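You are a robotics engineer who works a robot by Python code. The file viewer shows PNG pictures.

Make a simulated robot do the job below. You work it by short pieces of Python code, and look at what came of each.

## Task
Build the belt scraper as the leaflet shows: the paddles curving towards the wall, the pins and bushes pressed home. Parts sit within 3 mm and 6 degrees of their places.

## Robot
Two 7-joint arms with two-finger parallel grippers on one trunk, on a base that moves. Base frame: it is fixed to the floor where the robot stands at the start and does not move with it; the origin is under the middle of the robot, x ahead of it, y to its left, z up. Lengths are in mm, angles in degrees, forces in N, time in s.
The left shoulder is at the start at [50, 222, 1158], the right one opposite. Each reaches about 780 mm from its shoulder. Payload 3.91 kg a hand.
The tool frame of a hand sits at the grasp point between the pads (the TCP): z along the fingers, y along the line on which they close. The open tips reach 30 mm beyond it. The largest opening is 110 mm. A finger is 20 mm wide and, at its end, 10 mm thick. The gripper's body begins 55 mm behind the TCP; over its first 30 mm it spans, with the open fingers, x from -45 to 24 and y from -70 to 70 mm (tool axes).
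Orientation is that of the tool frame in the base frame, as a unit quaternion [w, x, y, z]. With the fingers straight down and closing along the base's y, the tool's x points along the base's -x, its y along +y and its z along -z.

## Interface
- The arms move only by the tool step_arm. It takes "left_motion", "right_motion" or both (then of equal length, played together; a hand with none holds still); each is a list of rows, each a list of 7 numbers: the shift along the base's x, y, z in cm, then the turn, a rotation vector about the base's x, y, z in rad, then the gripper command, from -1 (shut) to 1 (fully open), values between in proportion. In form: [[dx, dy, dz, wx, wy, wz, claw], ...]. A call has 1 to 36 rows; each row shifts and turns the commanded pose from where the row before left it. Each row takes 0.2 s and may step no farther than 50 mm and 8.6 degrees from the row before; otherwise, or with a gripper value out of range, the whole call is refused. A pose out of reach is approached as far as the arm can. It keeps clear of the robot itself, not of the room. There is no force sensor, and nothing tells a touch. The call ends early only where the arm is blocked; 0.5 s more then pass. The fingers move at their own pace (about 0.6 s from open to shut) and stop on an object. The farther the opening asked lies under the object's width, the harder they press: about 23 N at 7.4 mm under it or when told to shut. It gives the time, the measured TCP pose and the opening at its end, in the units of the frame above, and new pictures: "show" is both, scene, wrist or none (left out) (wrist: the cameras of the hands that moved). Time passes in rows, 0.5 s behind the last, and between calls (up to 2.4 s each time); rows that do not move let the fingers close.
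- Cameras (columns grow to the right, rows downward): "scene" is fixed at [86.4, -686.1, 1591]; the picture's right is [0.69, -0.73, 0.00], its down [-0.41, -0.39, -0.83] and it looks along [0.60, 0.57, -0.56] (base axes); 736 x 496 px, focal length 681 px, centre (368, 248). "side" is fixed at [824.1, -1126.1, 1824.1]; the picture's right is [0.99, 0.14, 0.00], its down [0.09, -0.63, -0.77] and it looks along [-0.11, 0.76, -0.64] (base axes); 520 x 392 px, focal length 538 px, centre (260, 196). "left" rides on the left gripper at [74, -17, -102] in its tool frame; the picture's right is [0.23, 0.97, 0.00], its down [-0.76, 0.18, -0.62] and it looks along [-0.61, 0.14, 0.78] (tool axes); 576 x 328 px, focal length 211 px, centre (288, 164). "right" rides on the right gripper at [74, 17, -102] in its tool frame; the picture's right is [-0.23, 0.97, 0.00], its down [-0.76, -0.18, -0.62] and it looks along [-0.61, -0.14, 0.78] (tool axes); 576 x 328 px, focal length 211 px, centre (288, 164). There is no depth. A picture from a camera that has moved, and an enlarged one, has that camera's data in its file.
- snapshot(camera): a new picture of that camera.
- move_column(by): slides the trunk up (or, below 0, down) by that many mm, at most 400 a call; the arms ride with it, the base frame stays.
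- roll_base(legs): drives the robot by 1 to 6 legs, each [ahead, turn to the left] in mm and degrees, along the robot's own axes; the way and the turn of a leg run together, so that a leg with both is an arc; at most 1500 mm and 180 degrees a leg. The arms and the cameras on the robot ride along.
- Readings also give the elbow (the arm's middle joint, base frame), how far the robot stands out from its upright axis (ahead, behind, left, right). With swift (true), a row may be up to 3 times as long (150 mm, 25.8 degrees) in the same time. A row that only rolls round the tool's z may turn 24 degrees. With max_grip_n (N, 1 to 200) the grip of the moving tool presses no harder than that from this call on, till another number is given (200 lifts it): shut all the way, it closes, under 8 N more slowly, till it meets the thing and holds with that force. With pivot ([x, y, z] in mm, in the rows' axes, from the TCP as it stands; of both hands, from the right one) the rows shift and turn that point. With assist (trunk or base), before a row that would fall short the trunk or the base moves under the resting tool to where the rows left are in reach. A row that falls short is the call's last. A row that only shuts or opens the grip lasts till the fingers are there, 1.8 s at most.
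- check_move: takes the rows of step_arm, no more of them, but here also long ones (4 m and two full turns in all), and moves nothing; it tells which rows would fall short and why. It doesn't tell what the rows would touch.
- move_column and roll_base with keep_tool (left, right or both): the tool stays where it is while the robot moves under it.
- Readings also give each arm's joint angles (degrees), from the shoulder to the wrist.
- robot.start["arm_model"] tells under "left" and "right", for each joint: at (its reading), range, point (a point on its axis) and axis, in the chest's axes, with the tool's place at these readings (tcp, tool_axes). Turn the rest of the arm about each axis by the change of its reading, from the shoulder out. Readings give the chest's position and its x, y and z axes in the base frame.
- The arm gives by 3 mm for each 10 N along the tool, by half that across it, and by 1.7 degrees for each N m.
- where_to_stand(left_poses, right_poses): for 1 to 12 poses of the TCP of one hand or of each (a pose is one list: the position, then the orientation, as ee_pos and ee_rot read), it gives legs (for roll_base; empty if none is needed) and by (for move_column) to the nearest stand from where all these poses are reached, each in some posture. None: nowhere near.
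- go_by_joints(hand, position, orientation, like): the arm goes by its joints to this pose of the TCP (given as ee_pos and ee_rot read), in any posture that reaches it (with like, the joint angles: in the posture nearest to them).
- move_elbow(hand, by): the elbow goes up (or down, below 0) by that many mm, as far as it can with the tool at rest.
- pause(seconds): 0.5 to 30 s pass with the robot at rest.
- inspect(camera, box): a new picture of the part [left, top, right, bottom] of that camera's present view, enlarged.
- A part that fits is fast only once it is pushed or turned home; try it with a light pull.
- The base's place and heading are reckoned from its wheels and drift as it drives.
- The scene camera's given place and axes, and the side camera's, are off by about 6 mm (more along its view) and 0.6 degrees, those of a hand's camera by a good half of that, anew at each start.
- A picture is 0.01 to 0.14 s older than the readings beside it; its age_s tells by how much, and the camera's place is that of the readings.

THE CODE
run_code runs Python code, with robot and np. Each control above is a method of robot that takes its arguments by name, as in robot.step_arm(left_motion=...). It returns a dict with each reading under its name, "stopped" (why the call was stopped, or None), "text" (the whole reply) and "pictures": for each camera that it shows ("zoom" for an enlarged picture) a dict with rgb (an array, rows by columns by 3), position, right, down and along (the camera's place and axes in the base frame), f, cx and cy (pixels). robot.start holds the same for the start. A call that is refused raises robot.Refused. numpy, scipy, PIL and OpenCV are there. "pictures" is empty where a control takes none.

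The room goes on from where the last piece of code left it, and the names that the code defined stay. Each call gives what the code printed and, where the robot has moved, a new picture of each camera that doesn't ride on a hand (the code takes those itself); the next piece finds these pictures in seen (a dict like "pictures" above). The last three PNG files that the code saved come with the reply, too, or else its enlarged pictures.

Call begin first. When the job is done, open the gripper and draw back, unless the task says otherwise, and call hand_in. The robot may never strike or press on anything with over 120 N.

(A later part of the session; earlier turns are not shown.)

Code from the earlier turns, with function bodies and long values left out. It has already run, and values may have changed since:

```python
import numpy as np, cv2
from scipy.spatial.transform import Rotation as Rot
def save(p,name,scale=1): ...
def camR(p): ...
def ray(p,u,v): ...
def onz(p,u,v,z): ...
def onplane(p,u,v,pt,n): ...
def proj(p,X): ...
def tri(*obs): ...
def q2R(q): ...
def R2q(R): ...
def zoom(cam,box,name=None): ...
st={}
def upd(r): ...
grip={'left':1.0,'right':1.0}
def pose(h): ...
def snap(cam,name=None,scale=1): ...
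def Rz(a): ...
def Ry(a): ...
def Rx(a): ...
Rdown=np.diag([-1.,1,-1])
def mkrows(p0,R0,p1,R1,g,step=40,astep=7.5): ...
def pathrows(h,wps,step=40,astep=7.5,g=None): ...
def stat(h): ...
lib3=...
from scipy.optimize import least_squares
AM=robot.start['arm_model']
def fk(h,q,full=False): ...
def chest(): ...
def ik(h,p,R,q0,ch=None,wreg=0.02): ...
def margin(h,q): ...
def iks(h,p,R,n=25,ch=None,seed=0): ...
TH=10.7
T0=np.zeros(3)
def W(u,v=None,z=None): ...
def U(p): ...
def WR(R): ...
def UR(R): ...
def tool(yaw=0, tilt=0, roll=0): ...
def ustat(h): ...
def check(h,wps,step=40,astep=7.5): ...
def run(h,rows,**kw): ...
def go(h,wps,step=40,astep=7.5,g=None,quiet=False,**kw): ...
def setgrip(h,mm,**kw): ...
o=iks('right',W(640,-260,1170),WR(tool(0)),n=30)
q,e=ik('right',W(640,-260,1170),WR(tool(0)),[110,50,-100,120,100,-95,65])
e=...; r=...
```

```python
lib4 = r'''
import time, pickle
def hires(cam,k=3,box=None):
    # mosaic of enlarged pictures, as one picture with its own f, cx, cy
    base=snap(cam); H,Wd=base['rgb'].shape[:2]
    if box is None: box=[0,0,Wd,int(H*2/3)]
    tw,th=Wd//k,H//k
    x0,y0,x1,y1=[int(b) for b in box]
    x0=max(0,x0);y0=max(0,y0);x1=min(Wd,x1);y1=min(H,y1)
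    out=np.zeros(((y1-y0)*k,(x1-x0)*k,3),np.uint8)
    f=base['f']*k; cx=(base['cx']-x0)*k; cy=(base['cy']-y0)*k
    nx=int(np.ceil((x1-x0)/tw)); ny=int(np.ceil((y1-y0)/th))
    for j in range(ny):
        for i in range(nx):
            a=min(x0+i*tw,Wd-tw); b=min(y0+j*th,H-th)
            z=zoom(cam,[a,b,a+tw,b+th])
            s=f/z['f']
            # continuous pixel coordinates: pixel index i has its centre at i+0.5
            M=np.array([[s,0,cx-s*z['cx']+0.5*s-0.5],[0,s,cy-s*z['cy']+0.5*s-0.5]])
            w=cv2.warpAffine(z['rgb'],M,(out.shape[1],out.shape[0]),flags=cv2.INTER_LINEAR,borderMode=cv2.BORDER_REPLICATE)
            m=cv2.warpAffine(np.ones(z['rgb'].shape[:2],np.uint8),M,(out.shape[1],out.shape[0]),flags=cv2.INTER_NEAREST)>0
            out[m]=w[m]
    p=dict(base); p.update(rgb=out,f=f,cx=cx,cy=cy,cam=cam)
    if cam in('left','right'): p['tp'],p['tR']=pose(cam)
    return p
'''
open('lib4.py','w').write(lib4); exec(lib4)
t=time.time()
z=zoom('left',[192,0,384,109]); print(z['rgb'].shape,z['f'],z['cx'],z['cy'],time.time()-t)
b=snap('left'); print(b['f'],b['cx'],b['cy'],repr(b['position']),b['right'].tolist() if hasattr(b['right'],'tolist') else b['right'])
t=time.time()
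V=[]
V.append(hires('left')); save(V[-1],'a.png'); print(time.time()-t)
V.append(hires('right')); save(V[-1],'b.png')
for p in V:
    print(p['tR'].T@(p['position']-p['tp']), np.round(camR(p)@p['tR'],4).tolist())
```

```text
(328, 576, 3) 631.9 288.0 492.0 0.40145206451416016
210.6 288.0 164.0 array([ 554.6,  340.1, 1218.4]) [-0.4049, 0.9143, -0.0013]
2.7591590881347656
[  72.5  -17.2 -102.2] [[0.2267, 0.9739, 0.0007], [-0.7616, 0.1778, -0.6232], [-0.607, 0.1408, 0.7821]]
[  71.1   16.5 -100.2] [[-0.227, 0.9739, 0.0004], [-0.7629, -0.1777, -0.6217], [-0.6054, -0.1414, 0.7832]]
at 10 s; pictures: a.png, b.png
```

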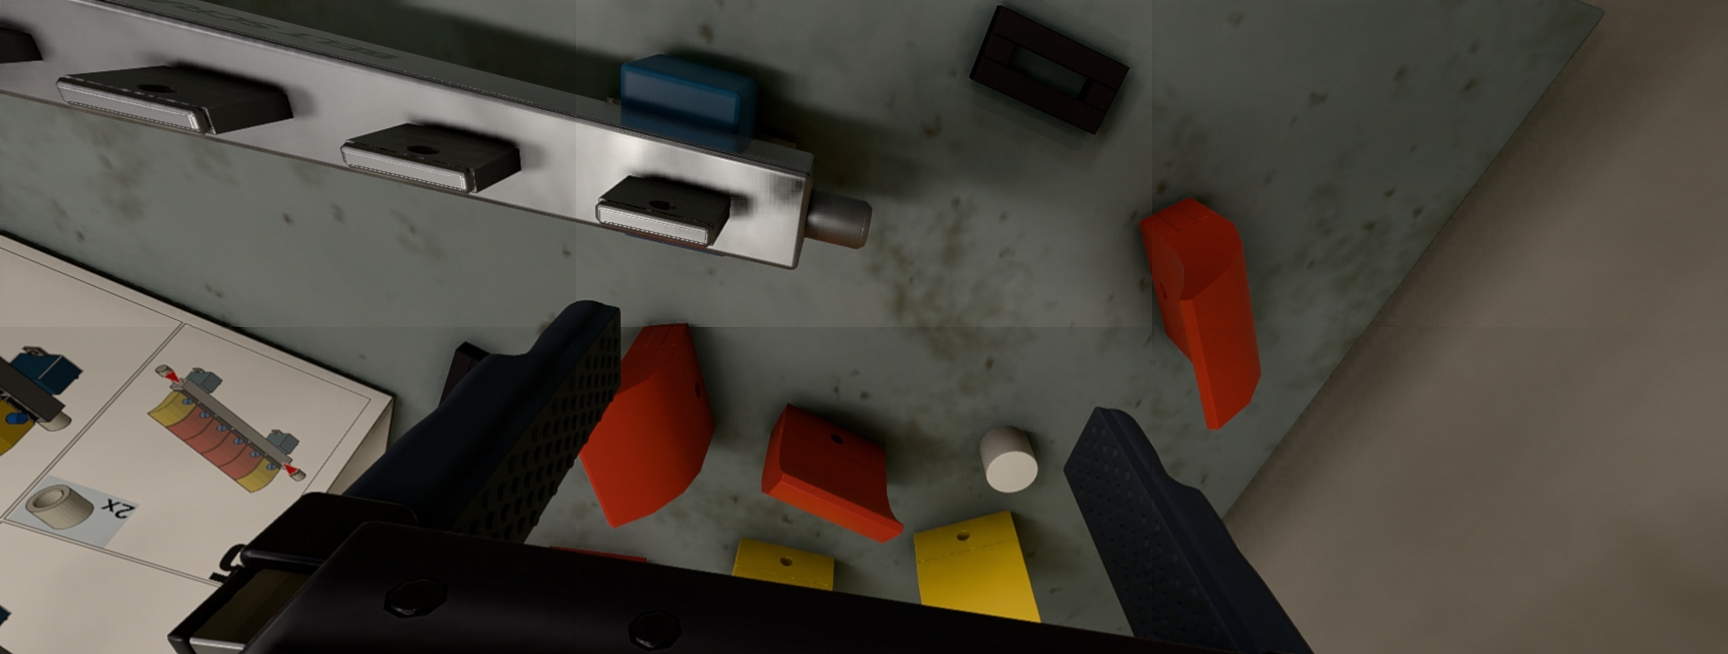

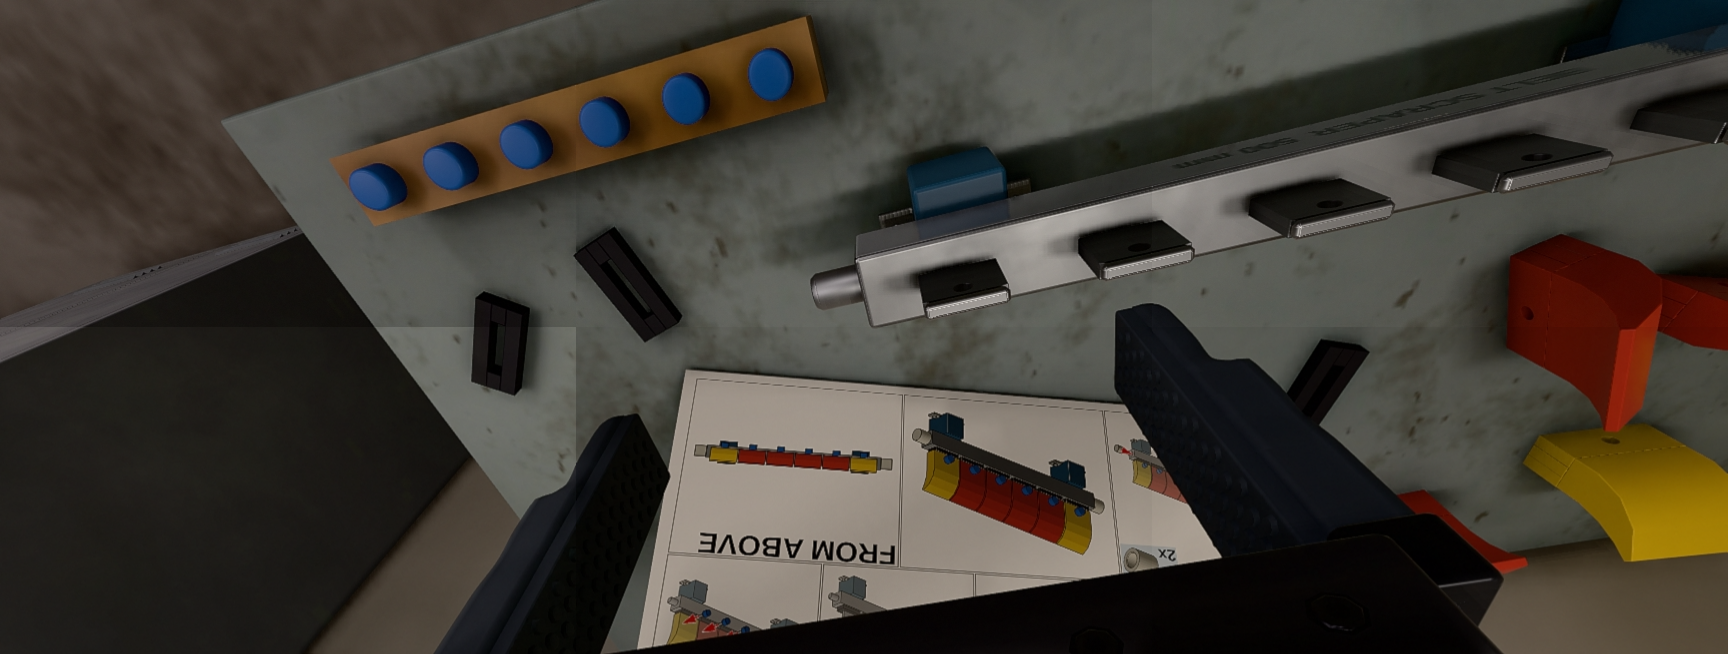

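```python
np.set_printoptions(precision=2,suppress=True,linewidth=150)
for i in range(4):
    r=upd(robot.pause(seconds=1))
    for h in('left','right'):
        p=snap(h); tp,tR=pose(h)
        print(r['t'],h,tp,st[h+'_ee_rot'],p['position'],tR.T@(p['position']-tp), np.round(camR(p)@tR,4).tolist())
    print(st['robot x, y, heading'],st['chest position'])
```

```text
11.2 left [ 622.8  370.7 1116.2] [0.001, -0.094, 0.996, -0.001] [ 554.5  340.2 1218.3] [  72.62  -17.41 -102.19] [[0.2268, 0.9739, -0.0012], [-0.7616, 0.1766, -0.6235], [-0.607, 0.1424, 0.7818]]
11.2 right [ 675.9 -137.1 1170.4] [0.001, -0.094, 0.996, 0.0] [ 602.6 -134.  1270.3] [  71.23   16.74 -100.05] [[-0.2286, 0.9735, 0.0014], [-0.7609, -0.1779, -0.6241], [-0.6072, -0.1436, 0.7814]]
[306.1, 51.7, 10.7] [303.2, 54.9, 1157.6]
12.2 left [ 622.8  370.7 1116.3] [0.001, -0.094, 0.996, -0.001] [ 554.5  340.2 1218.3] [  72.62  -17.41 -102.09] [[0.2268, 0.9739, -0.0012], [-0.7616, 0.1766, -0.6235], [-0.607, 0.1424, 0.7818]]
12.2 right [ 675.9 -137.1 1170.5] [0.001, -0.094, 0.996, 0.0] [ 602.6 -134.  1270.4] [  71.23   16.74 -100.05] [[-0.2286, 0.9735, 0.0013], [-0.7608, -0.1779, -0.6242], [-0.6074, -0.1435, 0.7813]]
[306.1, 51.7, 10.7] [303.2, 54.9, 1157.6]
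13.2 left [ 622.8  370.6 1116.3] [0.001, -0.094, 0.996, -0.001] [ 554.5  340.2 1218.3] [  72.6   -17.31 -102.09] [[0.2267, 0.9739, -0.0012], [-0.7616, 0.1766, -0.6235], [-0.607, 0.1424, 0.7818]]
13.2 right [ 675.9 -137.1 1170.4] [0.001, -0.094, 0.996, 0.0] [ 602.6 -134.  1270.4] [  71.23   16.74 -100.15] [[-0.2285, 0.9735, 0.0013], [-0.7608, -0.1778, -0.6242], [-0.6073, -0.1436, 0.7813]]
[306.1, 51.7, 10.7] [303.2, 54.9, 1157.6]
14.2 left [ 622.8  370.7 1116.3] [0.001, -0.094, 0.996, -0.001] [ 554.5  340.2 1218.3] [  72.62  -17.41 -102.09] [[0.2268, 0.9739, -0.0012], [-0.7616, 0.1766, -0.6235], [-0.607, 0.1424, 0.7818]]
14.2 right [ 675.9 -137.1 1170.5] [0.001, -0.094, 0.996, 0.0] [ 602.6 -134.  1270.4] [  71.23   16.74 -100.05] [[-0.2286, 0.9735, 0.0013], [-0.7608, -0.1779, -0.6242], [-0.6074, -0.1436, 0.7813]]
[306.1, 51.7, 10.7] [303.2, 54.9, 1157.6]
at 14 s; pictures: scene, side
```

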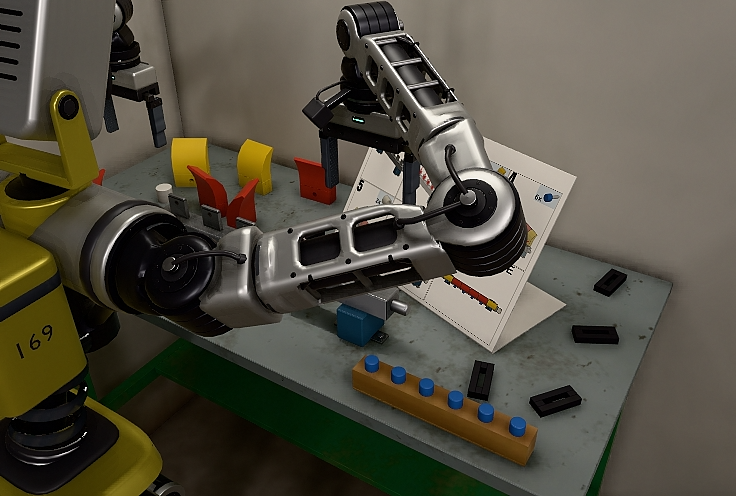

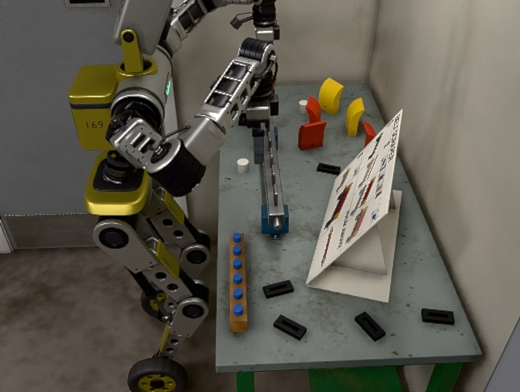

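```python
np.set_printoptions(precision=1,suppress=True,linewidth=150)
def view(h,k=3,box=None):
    upd(robot.pause(seconds=0.5)); p=hires(h,k,box); p['j']=st[h+'_joint angles']; p['base']=st['robot x, y, heading']; V.append(p); return p
r=check('left',[((650,150,1060),tool(0,10))]); print(r.keys()); print(r['text'])
L=[((650,150,1060),tool(0,10)),((720,330,1060),tool(-45,0)),((700,330,1060),tool(-90,-10))]
for i,(p,R) in enumerate(L):
    print(check('left',[(p,R)])['text'])
    go('left',[(p,R)]); save(view('left'),'abc'[i]+'.png')
```

```text
dict_keys(['stopped', 'text', 'every row is in reach', 'pictures'])
every row is in reach
every row is in reach
left uvz=[ 648.4  153.1 1061.9] z=[0.172, -0.001, -0.985] x=[-0.985, 0.006, -0.172] w=109.7 j=[110.5, 50.0, -91.2, 130.9, 99.6, -90.8, 80.8] elb=[ 552.6  436.  1230.8] chest=[ 308.7   -2.4 1158.6] err 4.0 0.3
every row is in reach
left uvz=[ 723.   330.1 1058.7] z=[-0.001, 0.003, -1.0] x=[-0.707, 0.707, 0.003] w=109.7 j=[104.4, 67.8, -91.0, 104.5, 98.4, -100.7, -7.6] elb=[ 484.2  489.  1193.2] chest=[ 308.2   -3.6 1162. ] err 3.2 0.2
every row is in reach
left uvz=[ 699.3  329.6 1060.2] z=[0.002, 0.175, -0.985] x=[-0.004, 0.985, 0.175] w=109.7 j=[107.2, 67.2, -92.9, 112.3, 93.8, -106.5, -45.5] elb=[ 487.1  484.4 1198.9] chest=[ 307.8   -3.4 1158.7] err 0.9 0.3
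at 20 s; pictures: scene, side, a.png, b.png, c.png
```

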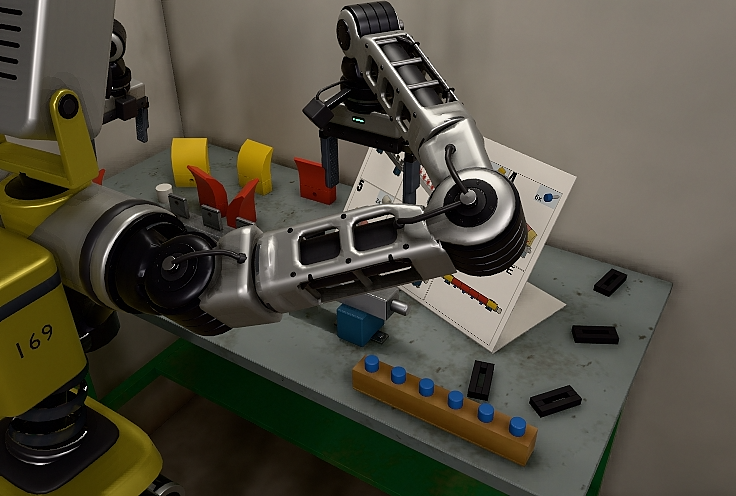

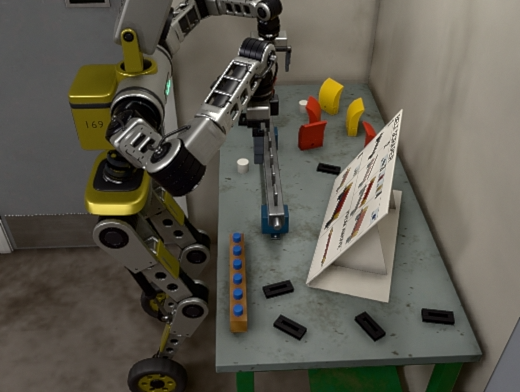

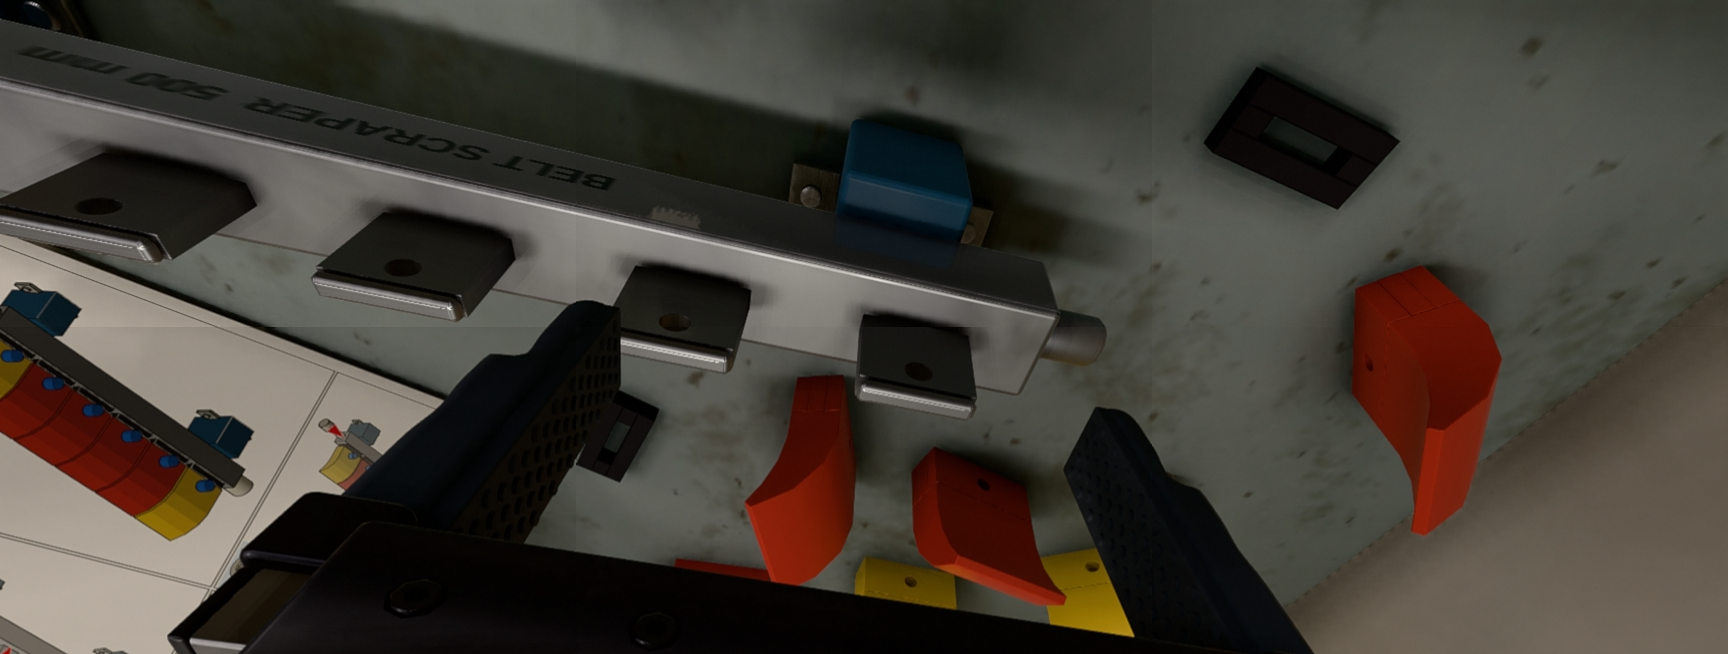

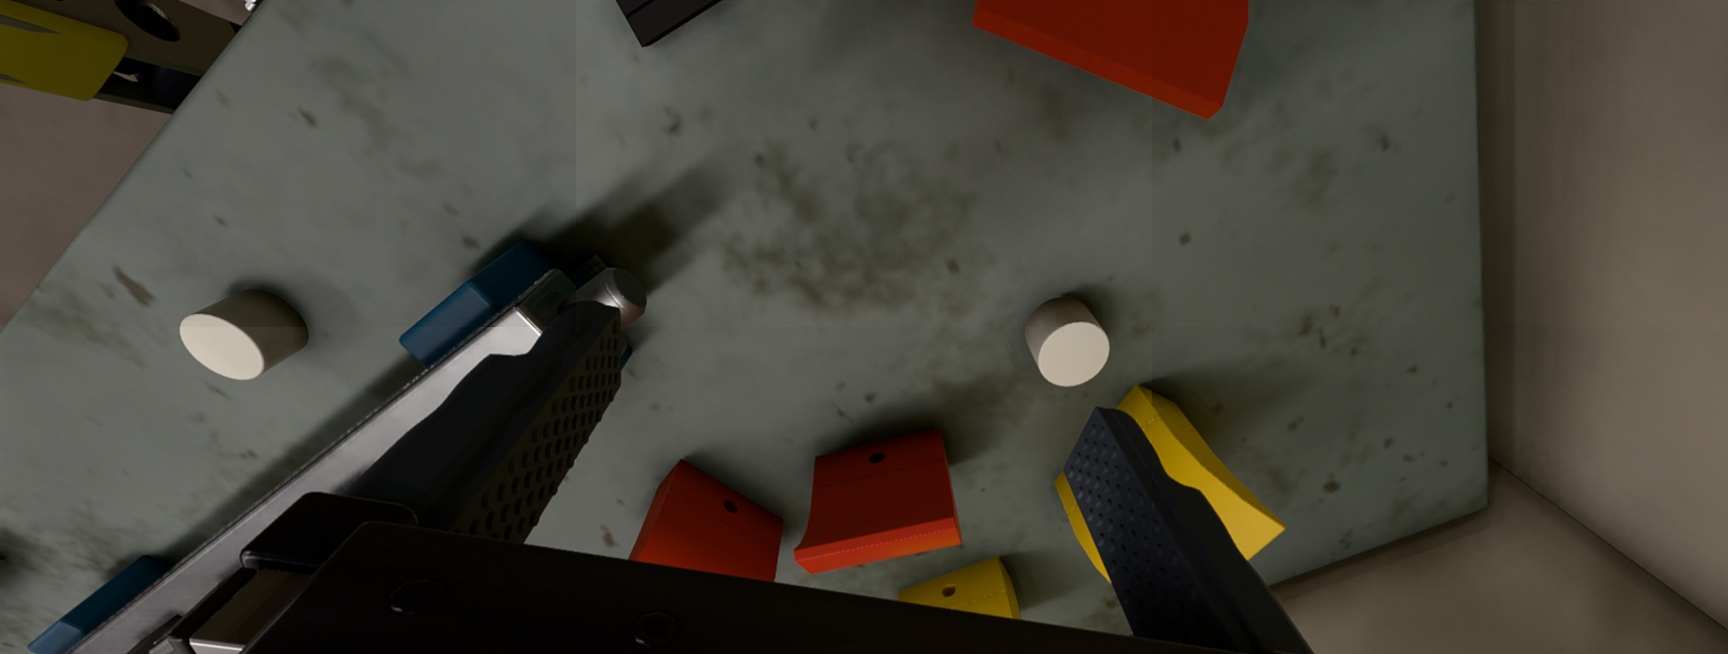

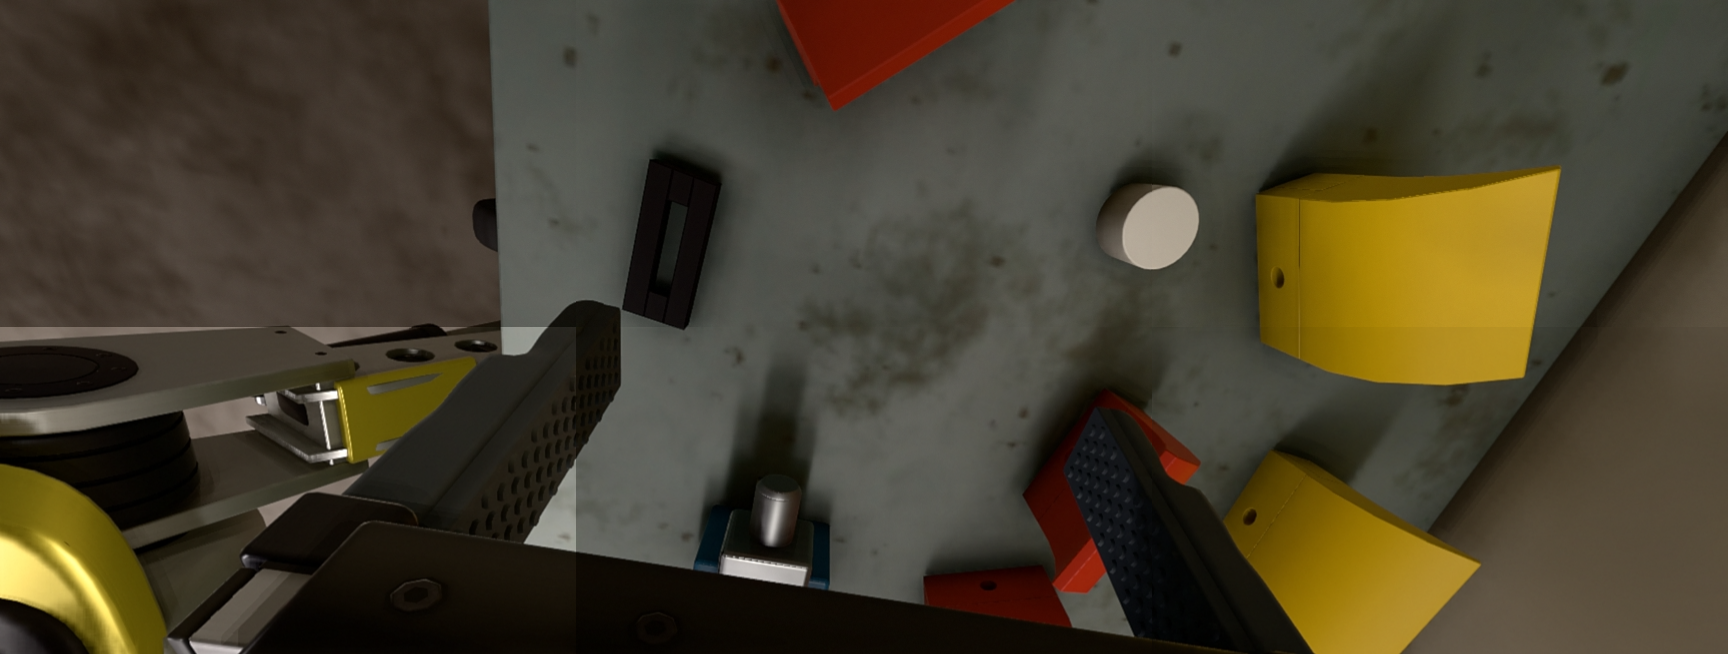

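```python
L=[((780,250,1070),tool(-135,0)),((780,200,1070),tool(-180,0)),((800,280,1070),tool(-90,0)),((820,250,1070),tool(0,15)),((800,200,1070),tool(50,5)),((720,180,1070),tool(90,5))]
for i,(p,R) in enumerate(L):
    t=check('left',[(p,R)])['text']
    if 'every row' not in t: print(i,t); continue
    go('left',[(p,R)]); v=view('left')
    if i in(1,3,4): save(v,'v%d.png'%i)
print(len(V))
```

```text
left uvz=[ 778.1  249.2 1072. ] z=[-0.006, -0.008, -1.0] x=[0.71, 0.704, -0.01] w=109.7 j=[103.1, 49.5, -89.2, 92.5, 99.6, -100.3, -91.1] elb=[ 562.1  430.3 1208.3] chest=[ 308.8   -2.6 1159.9] err 2.9 0.6
left uvz=[ 779.1  200.3 1068.7] z=[0.0, 0.004, -1.0] x=[1.0, -0.009, 0.0] w=109.7 j=[100.8, 42.9, -86.7, 92.7, 98.4, -100.4, -129.4] elb=[ 586.2  407.8 1207. ] chest=[ 309.1   -2.4 1160.4] err 1.6 0.5
left uvz=[ 802.3  282.1 1070.7] z=[0.002, 0.001, -1.0] x=[-0.007, 1.0, 0.001] w=109.7 j=[104.2, 49.6, -91.9, 85.1, 98.3, -99.6, -53.5] elb=[ 559.1  433.6 1208.8] chest=[ 308.3   -2.1 1158.8] err 3.2 0.4
left uvz=[ 819.5  248.9 1069.1] z=[0.261, 0.002, -0.965] x=[-0.965, -0.003, -0.261] w=109.7 j=[105.5, 50.8, -93.2, 95.6, 89.8, -87.2, 45.1] elb=[ 556.1  437.9 1208.4] chest=[ 308.4   -2.8 1156.2] err 1.5 0.2
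left uvz=[ 800.   198.3 1070.3] z=[0.056, 0.056, -0.997] x=[-0.637, -0.767, -0.079] w=109.7 j=[107.4, 39.8, -95.6, 89.7, 98.7, -96.1, 99.8] elb=[ 590.7  394.8 1225.9] chest=[ 308.4   -2.8 1156.7] err 1.7 0.7
left uvz=[ 720.   181.3 1068.7] z=[-0.003, 0.091, -0.996] x=[-0.001, -0.996, -0.091] w=109.7 j=[110.4, 44.0, -96.4, 107.6, 104.0, -97.8, 153.1] elb=[ 570.9  410.3 1236.2] chest=[ 307.7   -3.6 1159.6] err 1.8 0.3
11
at 36 s; pictures: scene, side, v1.png, v3.png, v4.png
```

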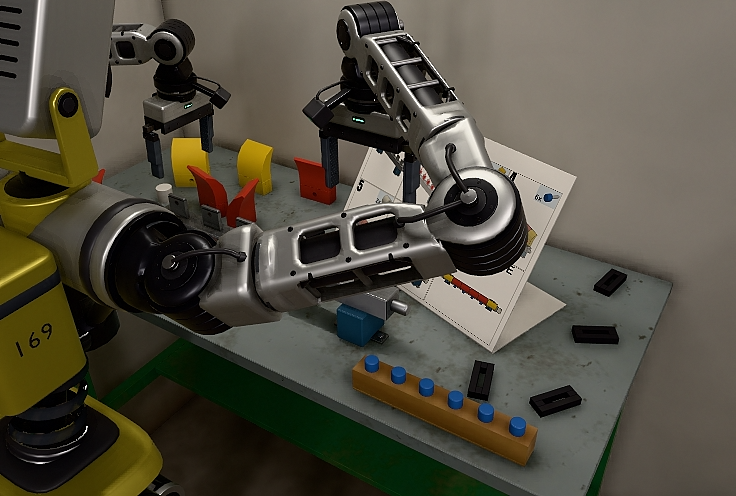

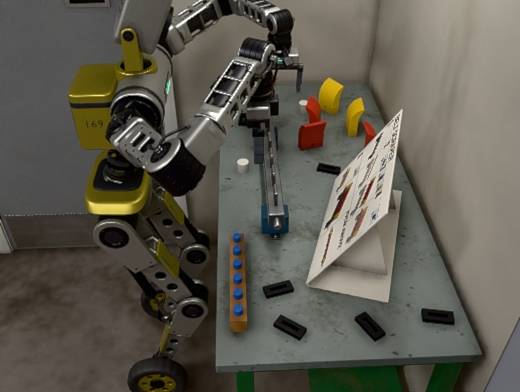

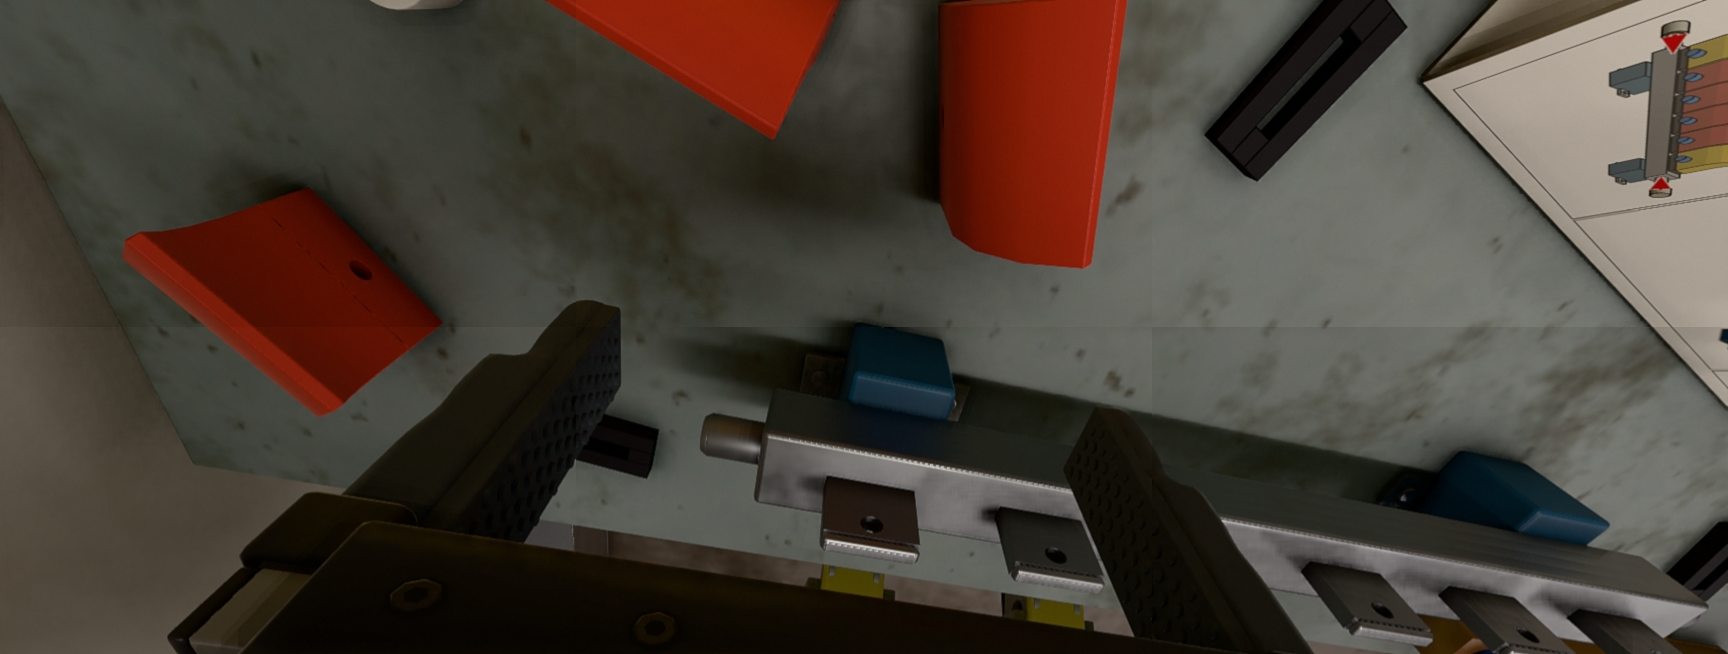

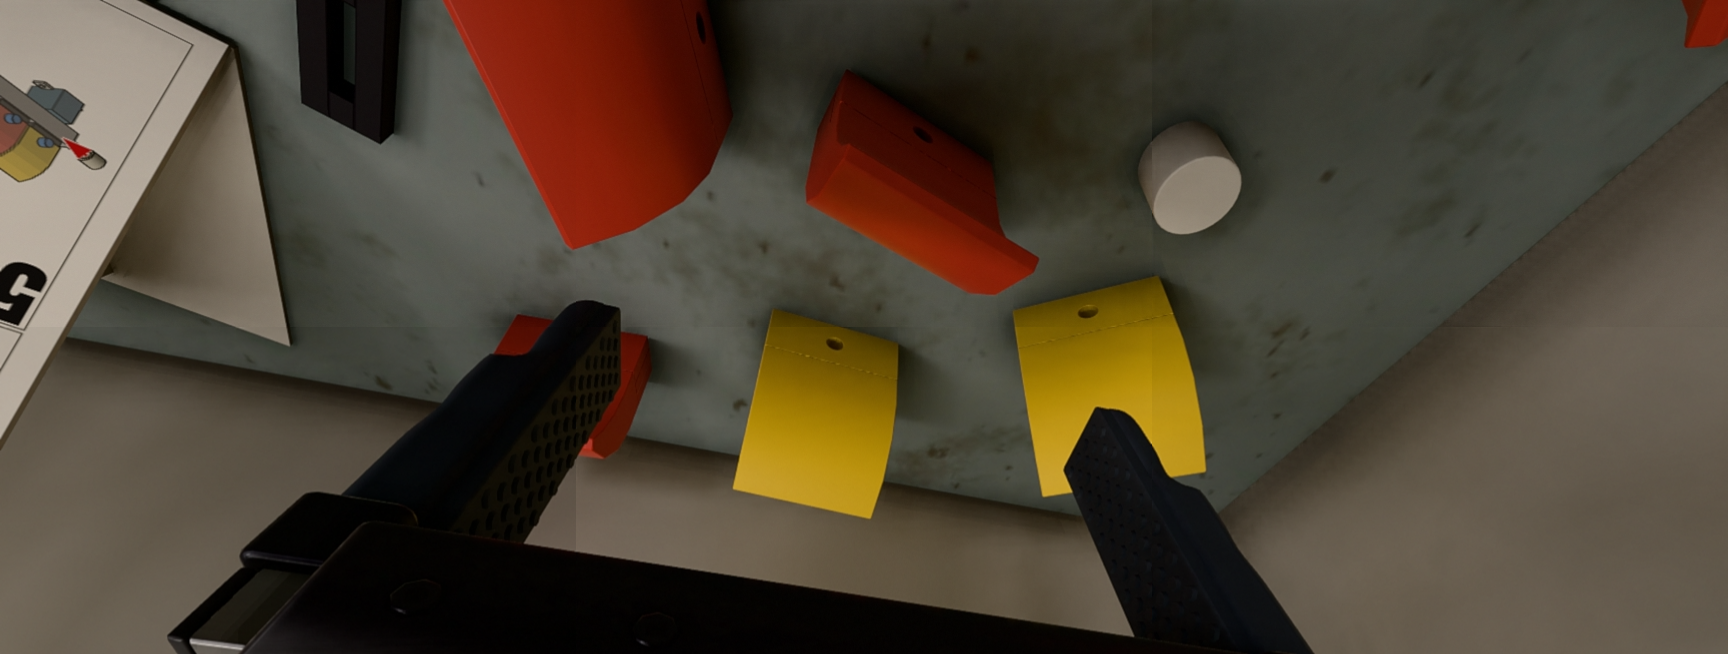

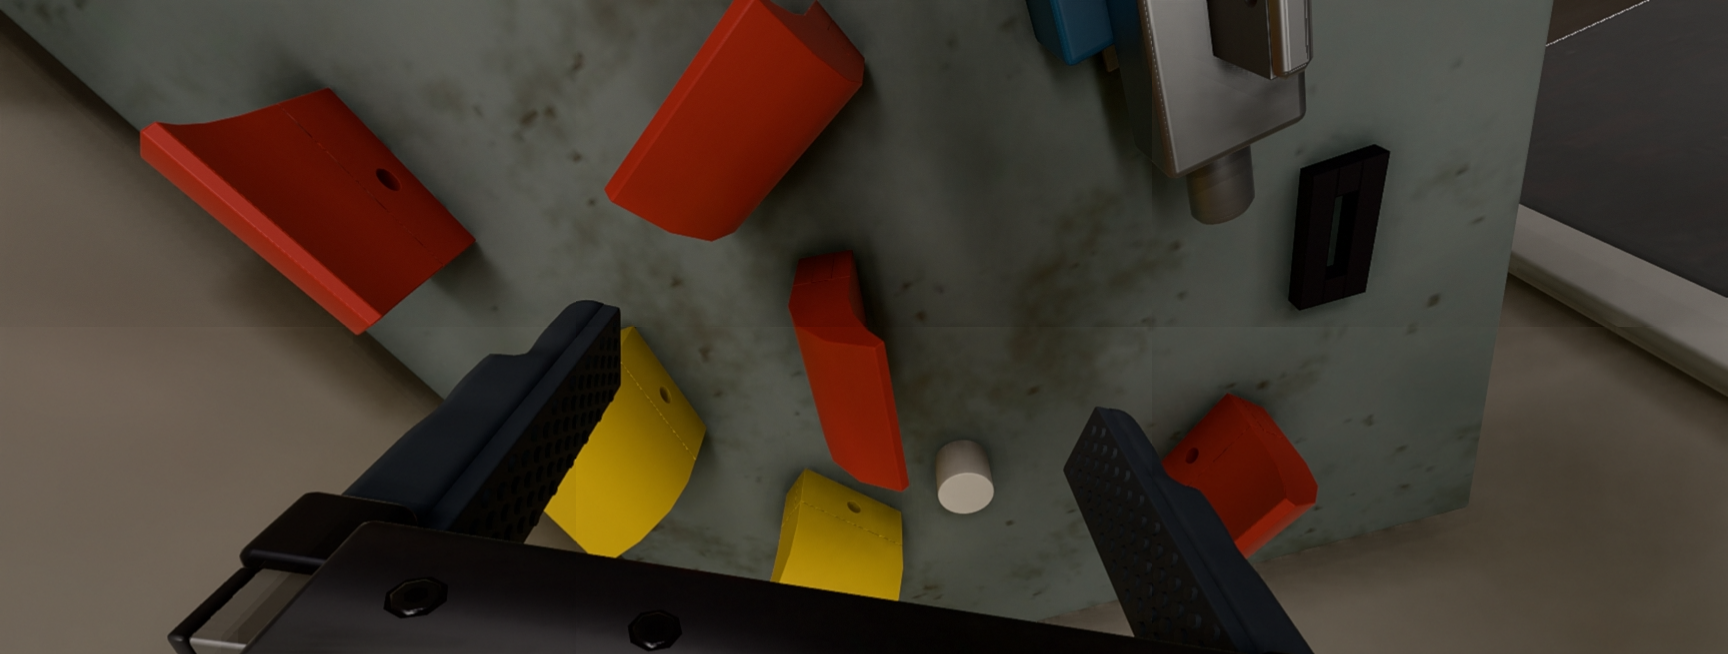

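```python
go('left',[((680,330,1100),tool(0,0))]); view('left')
L=[((640,-330,1060),tool(0,10)),((650,-150,1060),tool(0,10)),((690,-20,1060),tool(45,0)),((690,-200,1060),tool(90,-5)),((680,-330,1060),tool(45,0)),((690,-330,1060),tool(-45,0)),((690,-200,1060),tool(-90,0)),((690,-100,1070),tool(-135,0)),((700,-50,1080),tool(-180,0)),((700,30,1070),tool(-90,0))]
for i,(p,R) in enumerate(L):
    t=check('right',[(p,R)])['text']
    if 'every row' not in t: print(i,t); continue
    go('right',[(p,R)]); v=view('right')
    if i in(0,3,6): save(v,'v%d.png'%i)
print(len(V)); pickle.dump(V,open('V.pkl','wb'))
```

```text
left uvz=[ 678.5  330.8 1102.3] z=[-0.006, -0.001, -1.0] x=[-1.0, 0.005, 0.006] w=109.7 j=[109.4, 72.1, -86.7, 111.1, 104.2, -108.2, 41.4] elb=[ 459.5  496.9 1199.3] chest=[ 307.7   -3.5 1159.8] err 2.8 0.4
right uvz=[ 643.3 -330.6 1060.1] z=[0.168, -0.001, -0.986] x=[-0.986, -0.004, -0.168] w=109.9 j=[112.9, 84.5, -94.0, 129.4, 96.8, -96.2, 45.0] elb=[ 403.  -519.7 1176.4] chest=[ 307.9   -3.6 1159.8] err 3.4 0.4
right uvz=[ 648.3 -149.9 1058.5] z=[0.174, -0.005, -0.985] x=[-0.985, 0.009, -0.174] w=109.9 j=[114.2, 47.4, -95.8, 130.3, 100.2, -87.6, 82.5] elb=[ 555.8 -432.2 1246.8] chest=[ 309.    -3.8 1159.3] err 2.2 0.6
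right uvz=[ 690.6  -21.2 1061.2] z=[-0.004, -0.001, -1.0] x=[-0.703, -0.711, 0.004] w=109.9 j=[106.9, 18.8, -91.6, 101.5, 106.6, -90.7, 37.1] elb=[ 631.6 -303.8 1243.9] chest=[ 309.1   -3.8 1159.7] err 1.8 0.4
right uvz=[ 689.9 -197.3 1060.6] z=[-0.001, -0.086, -0.996] x=[-0.004, -0.996, 0.086] w=109.9 j=[104.5, 49.2, -89.0, 115.5, 101.8, -101.1, -22.9] elb=[ 560.  -440.9 1209.9] chest=[ 309.1   -3.6 1159.8] err 2.8 0.2
right uvz=[ 680.3 -332.9 1058.5] z=[0.004, -0.001, -1.0] x=[-0.704, -0.71, -0.003] w=109.9 j=[104.9, 73.7, -89.2, 114.7, 100.2, -101.9, -3.1] elb=[ 456.9 -505.2 1187.4] chest=[ 309.1   -3.8 1159.3] err 3.3 0.4
right uvz=[ 690.4 -327.4 1060.7] z=[-0.003, -0.001, -1.0] x=[-0.705, 0.709, 0.001] w=109.9 j=[108.5, 71.3, -93.7, 112.4, 100.9, -100.6, 86.9] elb=[ 466.2 -501.6 1190.9] chest=[ 308.    -2.7 1159. ] err 2.7 0.2
right uvz=[ 688.7 -200.8 1057.4] z=[0.003, -0.0, -1.0] x=[0.003, 1.0, -0.0] w=109.9 j=[109.2, 52.6, -94.6, 116.5, 105.0, -94.3, 154.1] elb=[ 544.9 -454.3 1223.7] chest=[ 308.    -2.8 1158.6] err 3.0 0.2
7 right hand would fall short: row 7 (row 7: joint 3, 7 at its end (1 is at the shoulder); short by 13.0 mm and 7.0 degrees; another posture of the arm reaches the last pose; with assist the robot looks for a place from which the rows are in reach)
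8 right hand would fall short: row 6, 7, 8, 9, 10, 11, 12, 13 (row 6: joint 3, 7 at its end (1 is at the shoulder); short by 6.0 mm and 4.0 degrees; another posture of the arm reaches the last pose; with assist the robot looks for a place from which the rows are in reach)
right uvz=[ 698.1   31.3 1071.6] z=[-0.0, -0.003, -1.0] x=[0.001, 1.0, -0.003] w=109.9 j=[109.3, 8.6, -92.6, 90.9, 109.0, -90.3, 171.9] elb=[ 637.8 -252.8 1252.3] chest=[ 308.9   -2.6 1156.2] err 2.9 0.2
20
at 58 s; pictures: scene, side, v0.png, v3.png, v6.png
```

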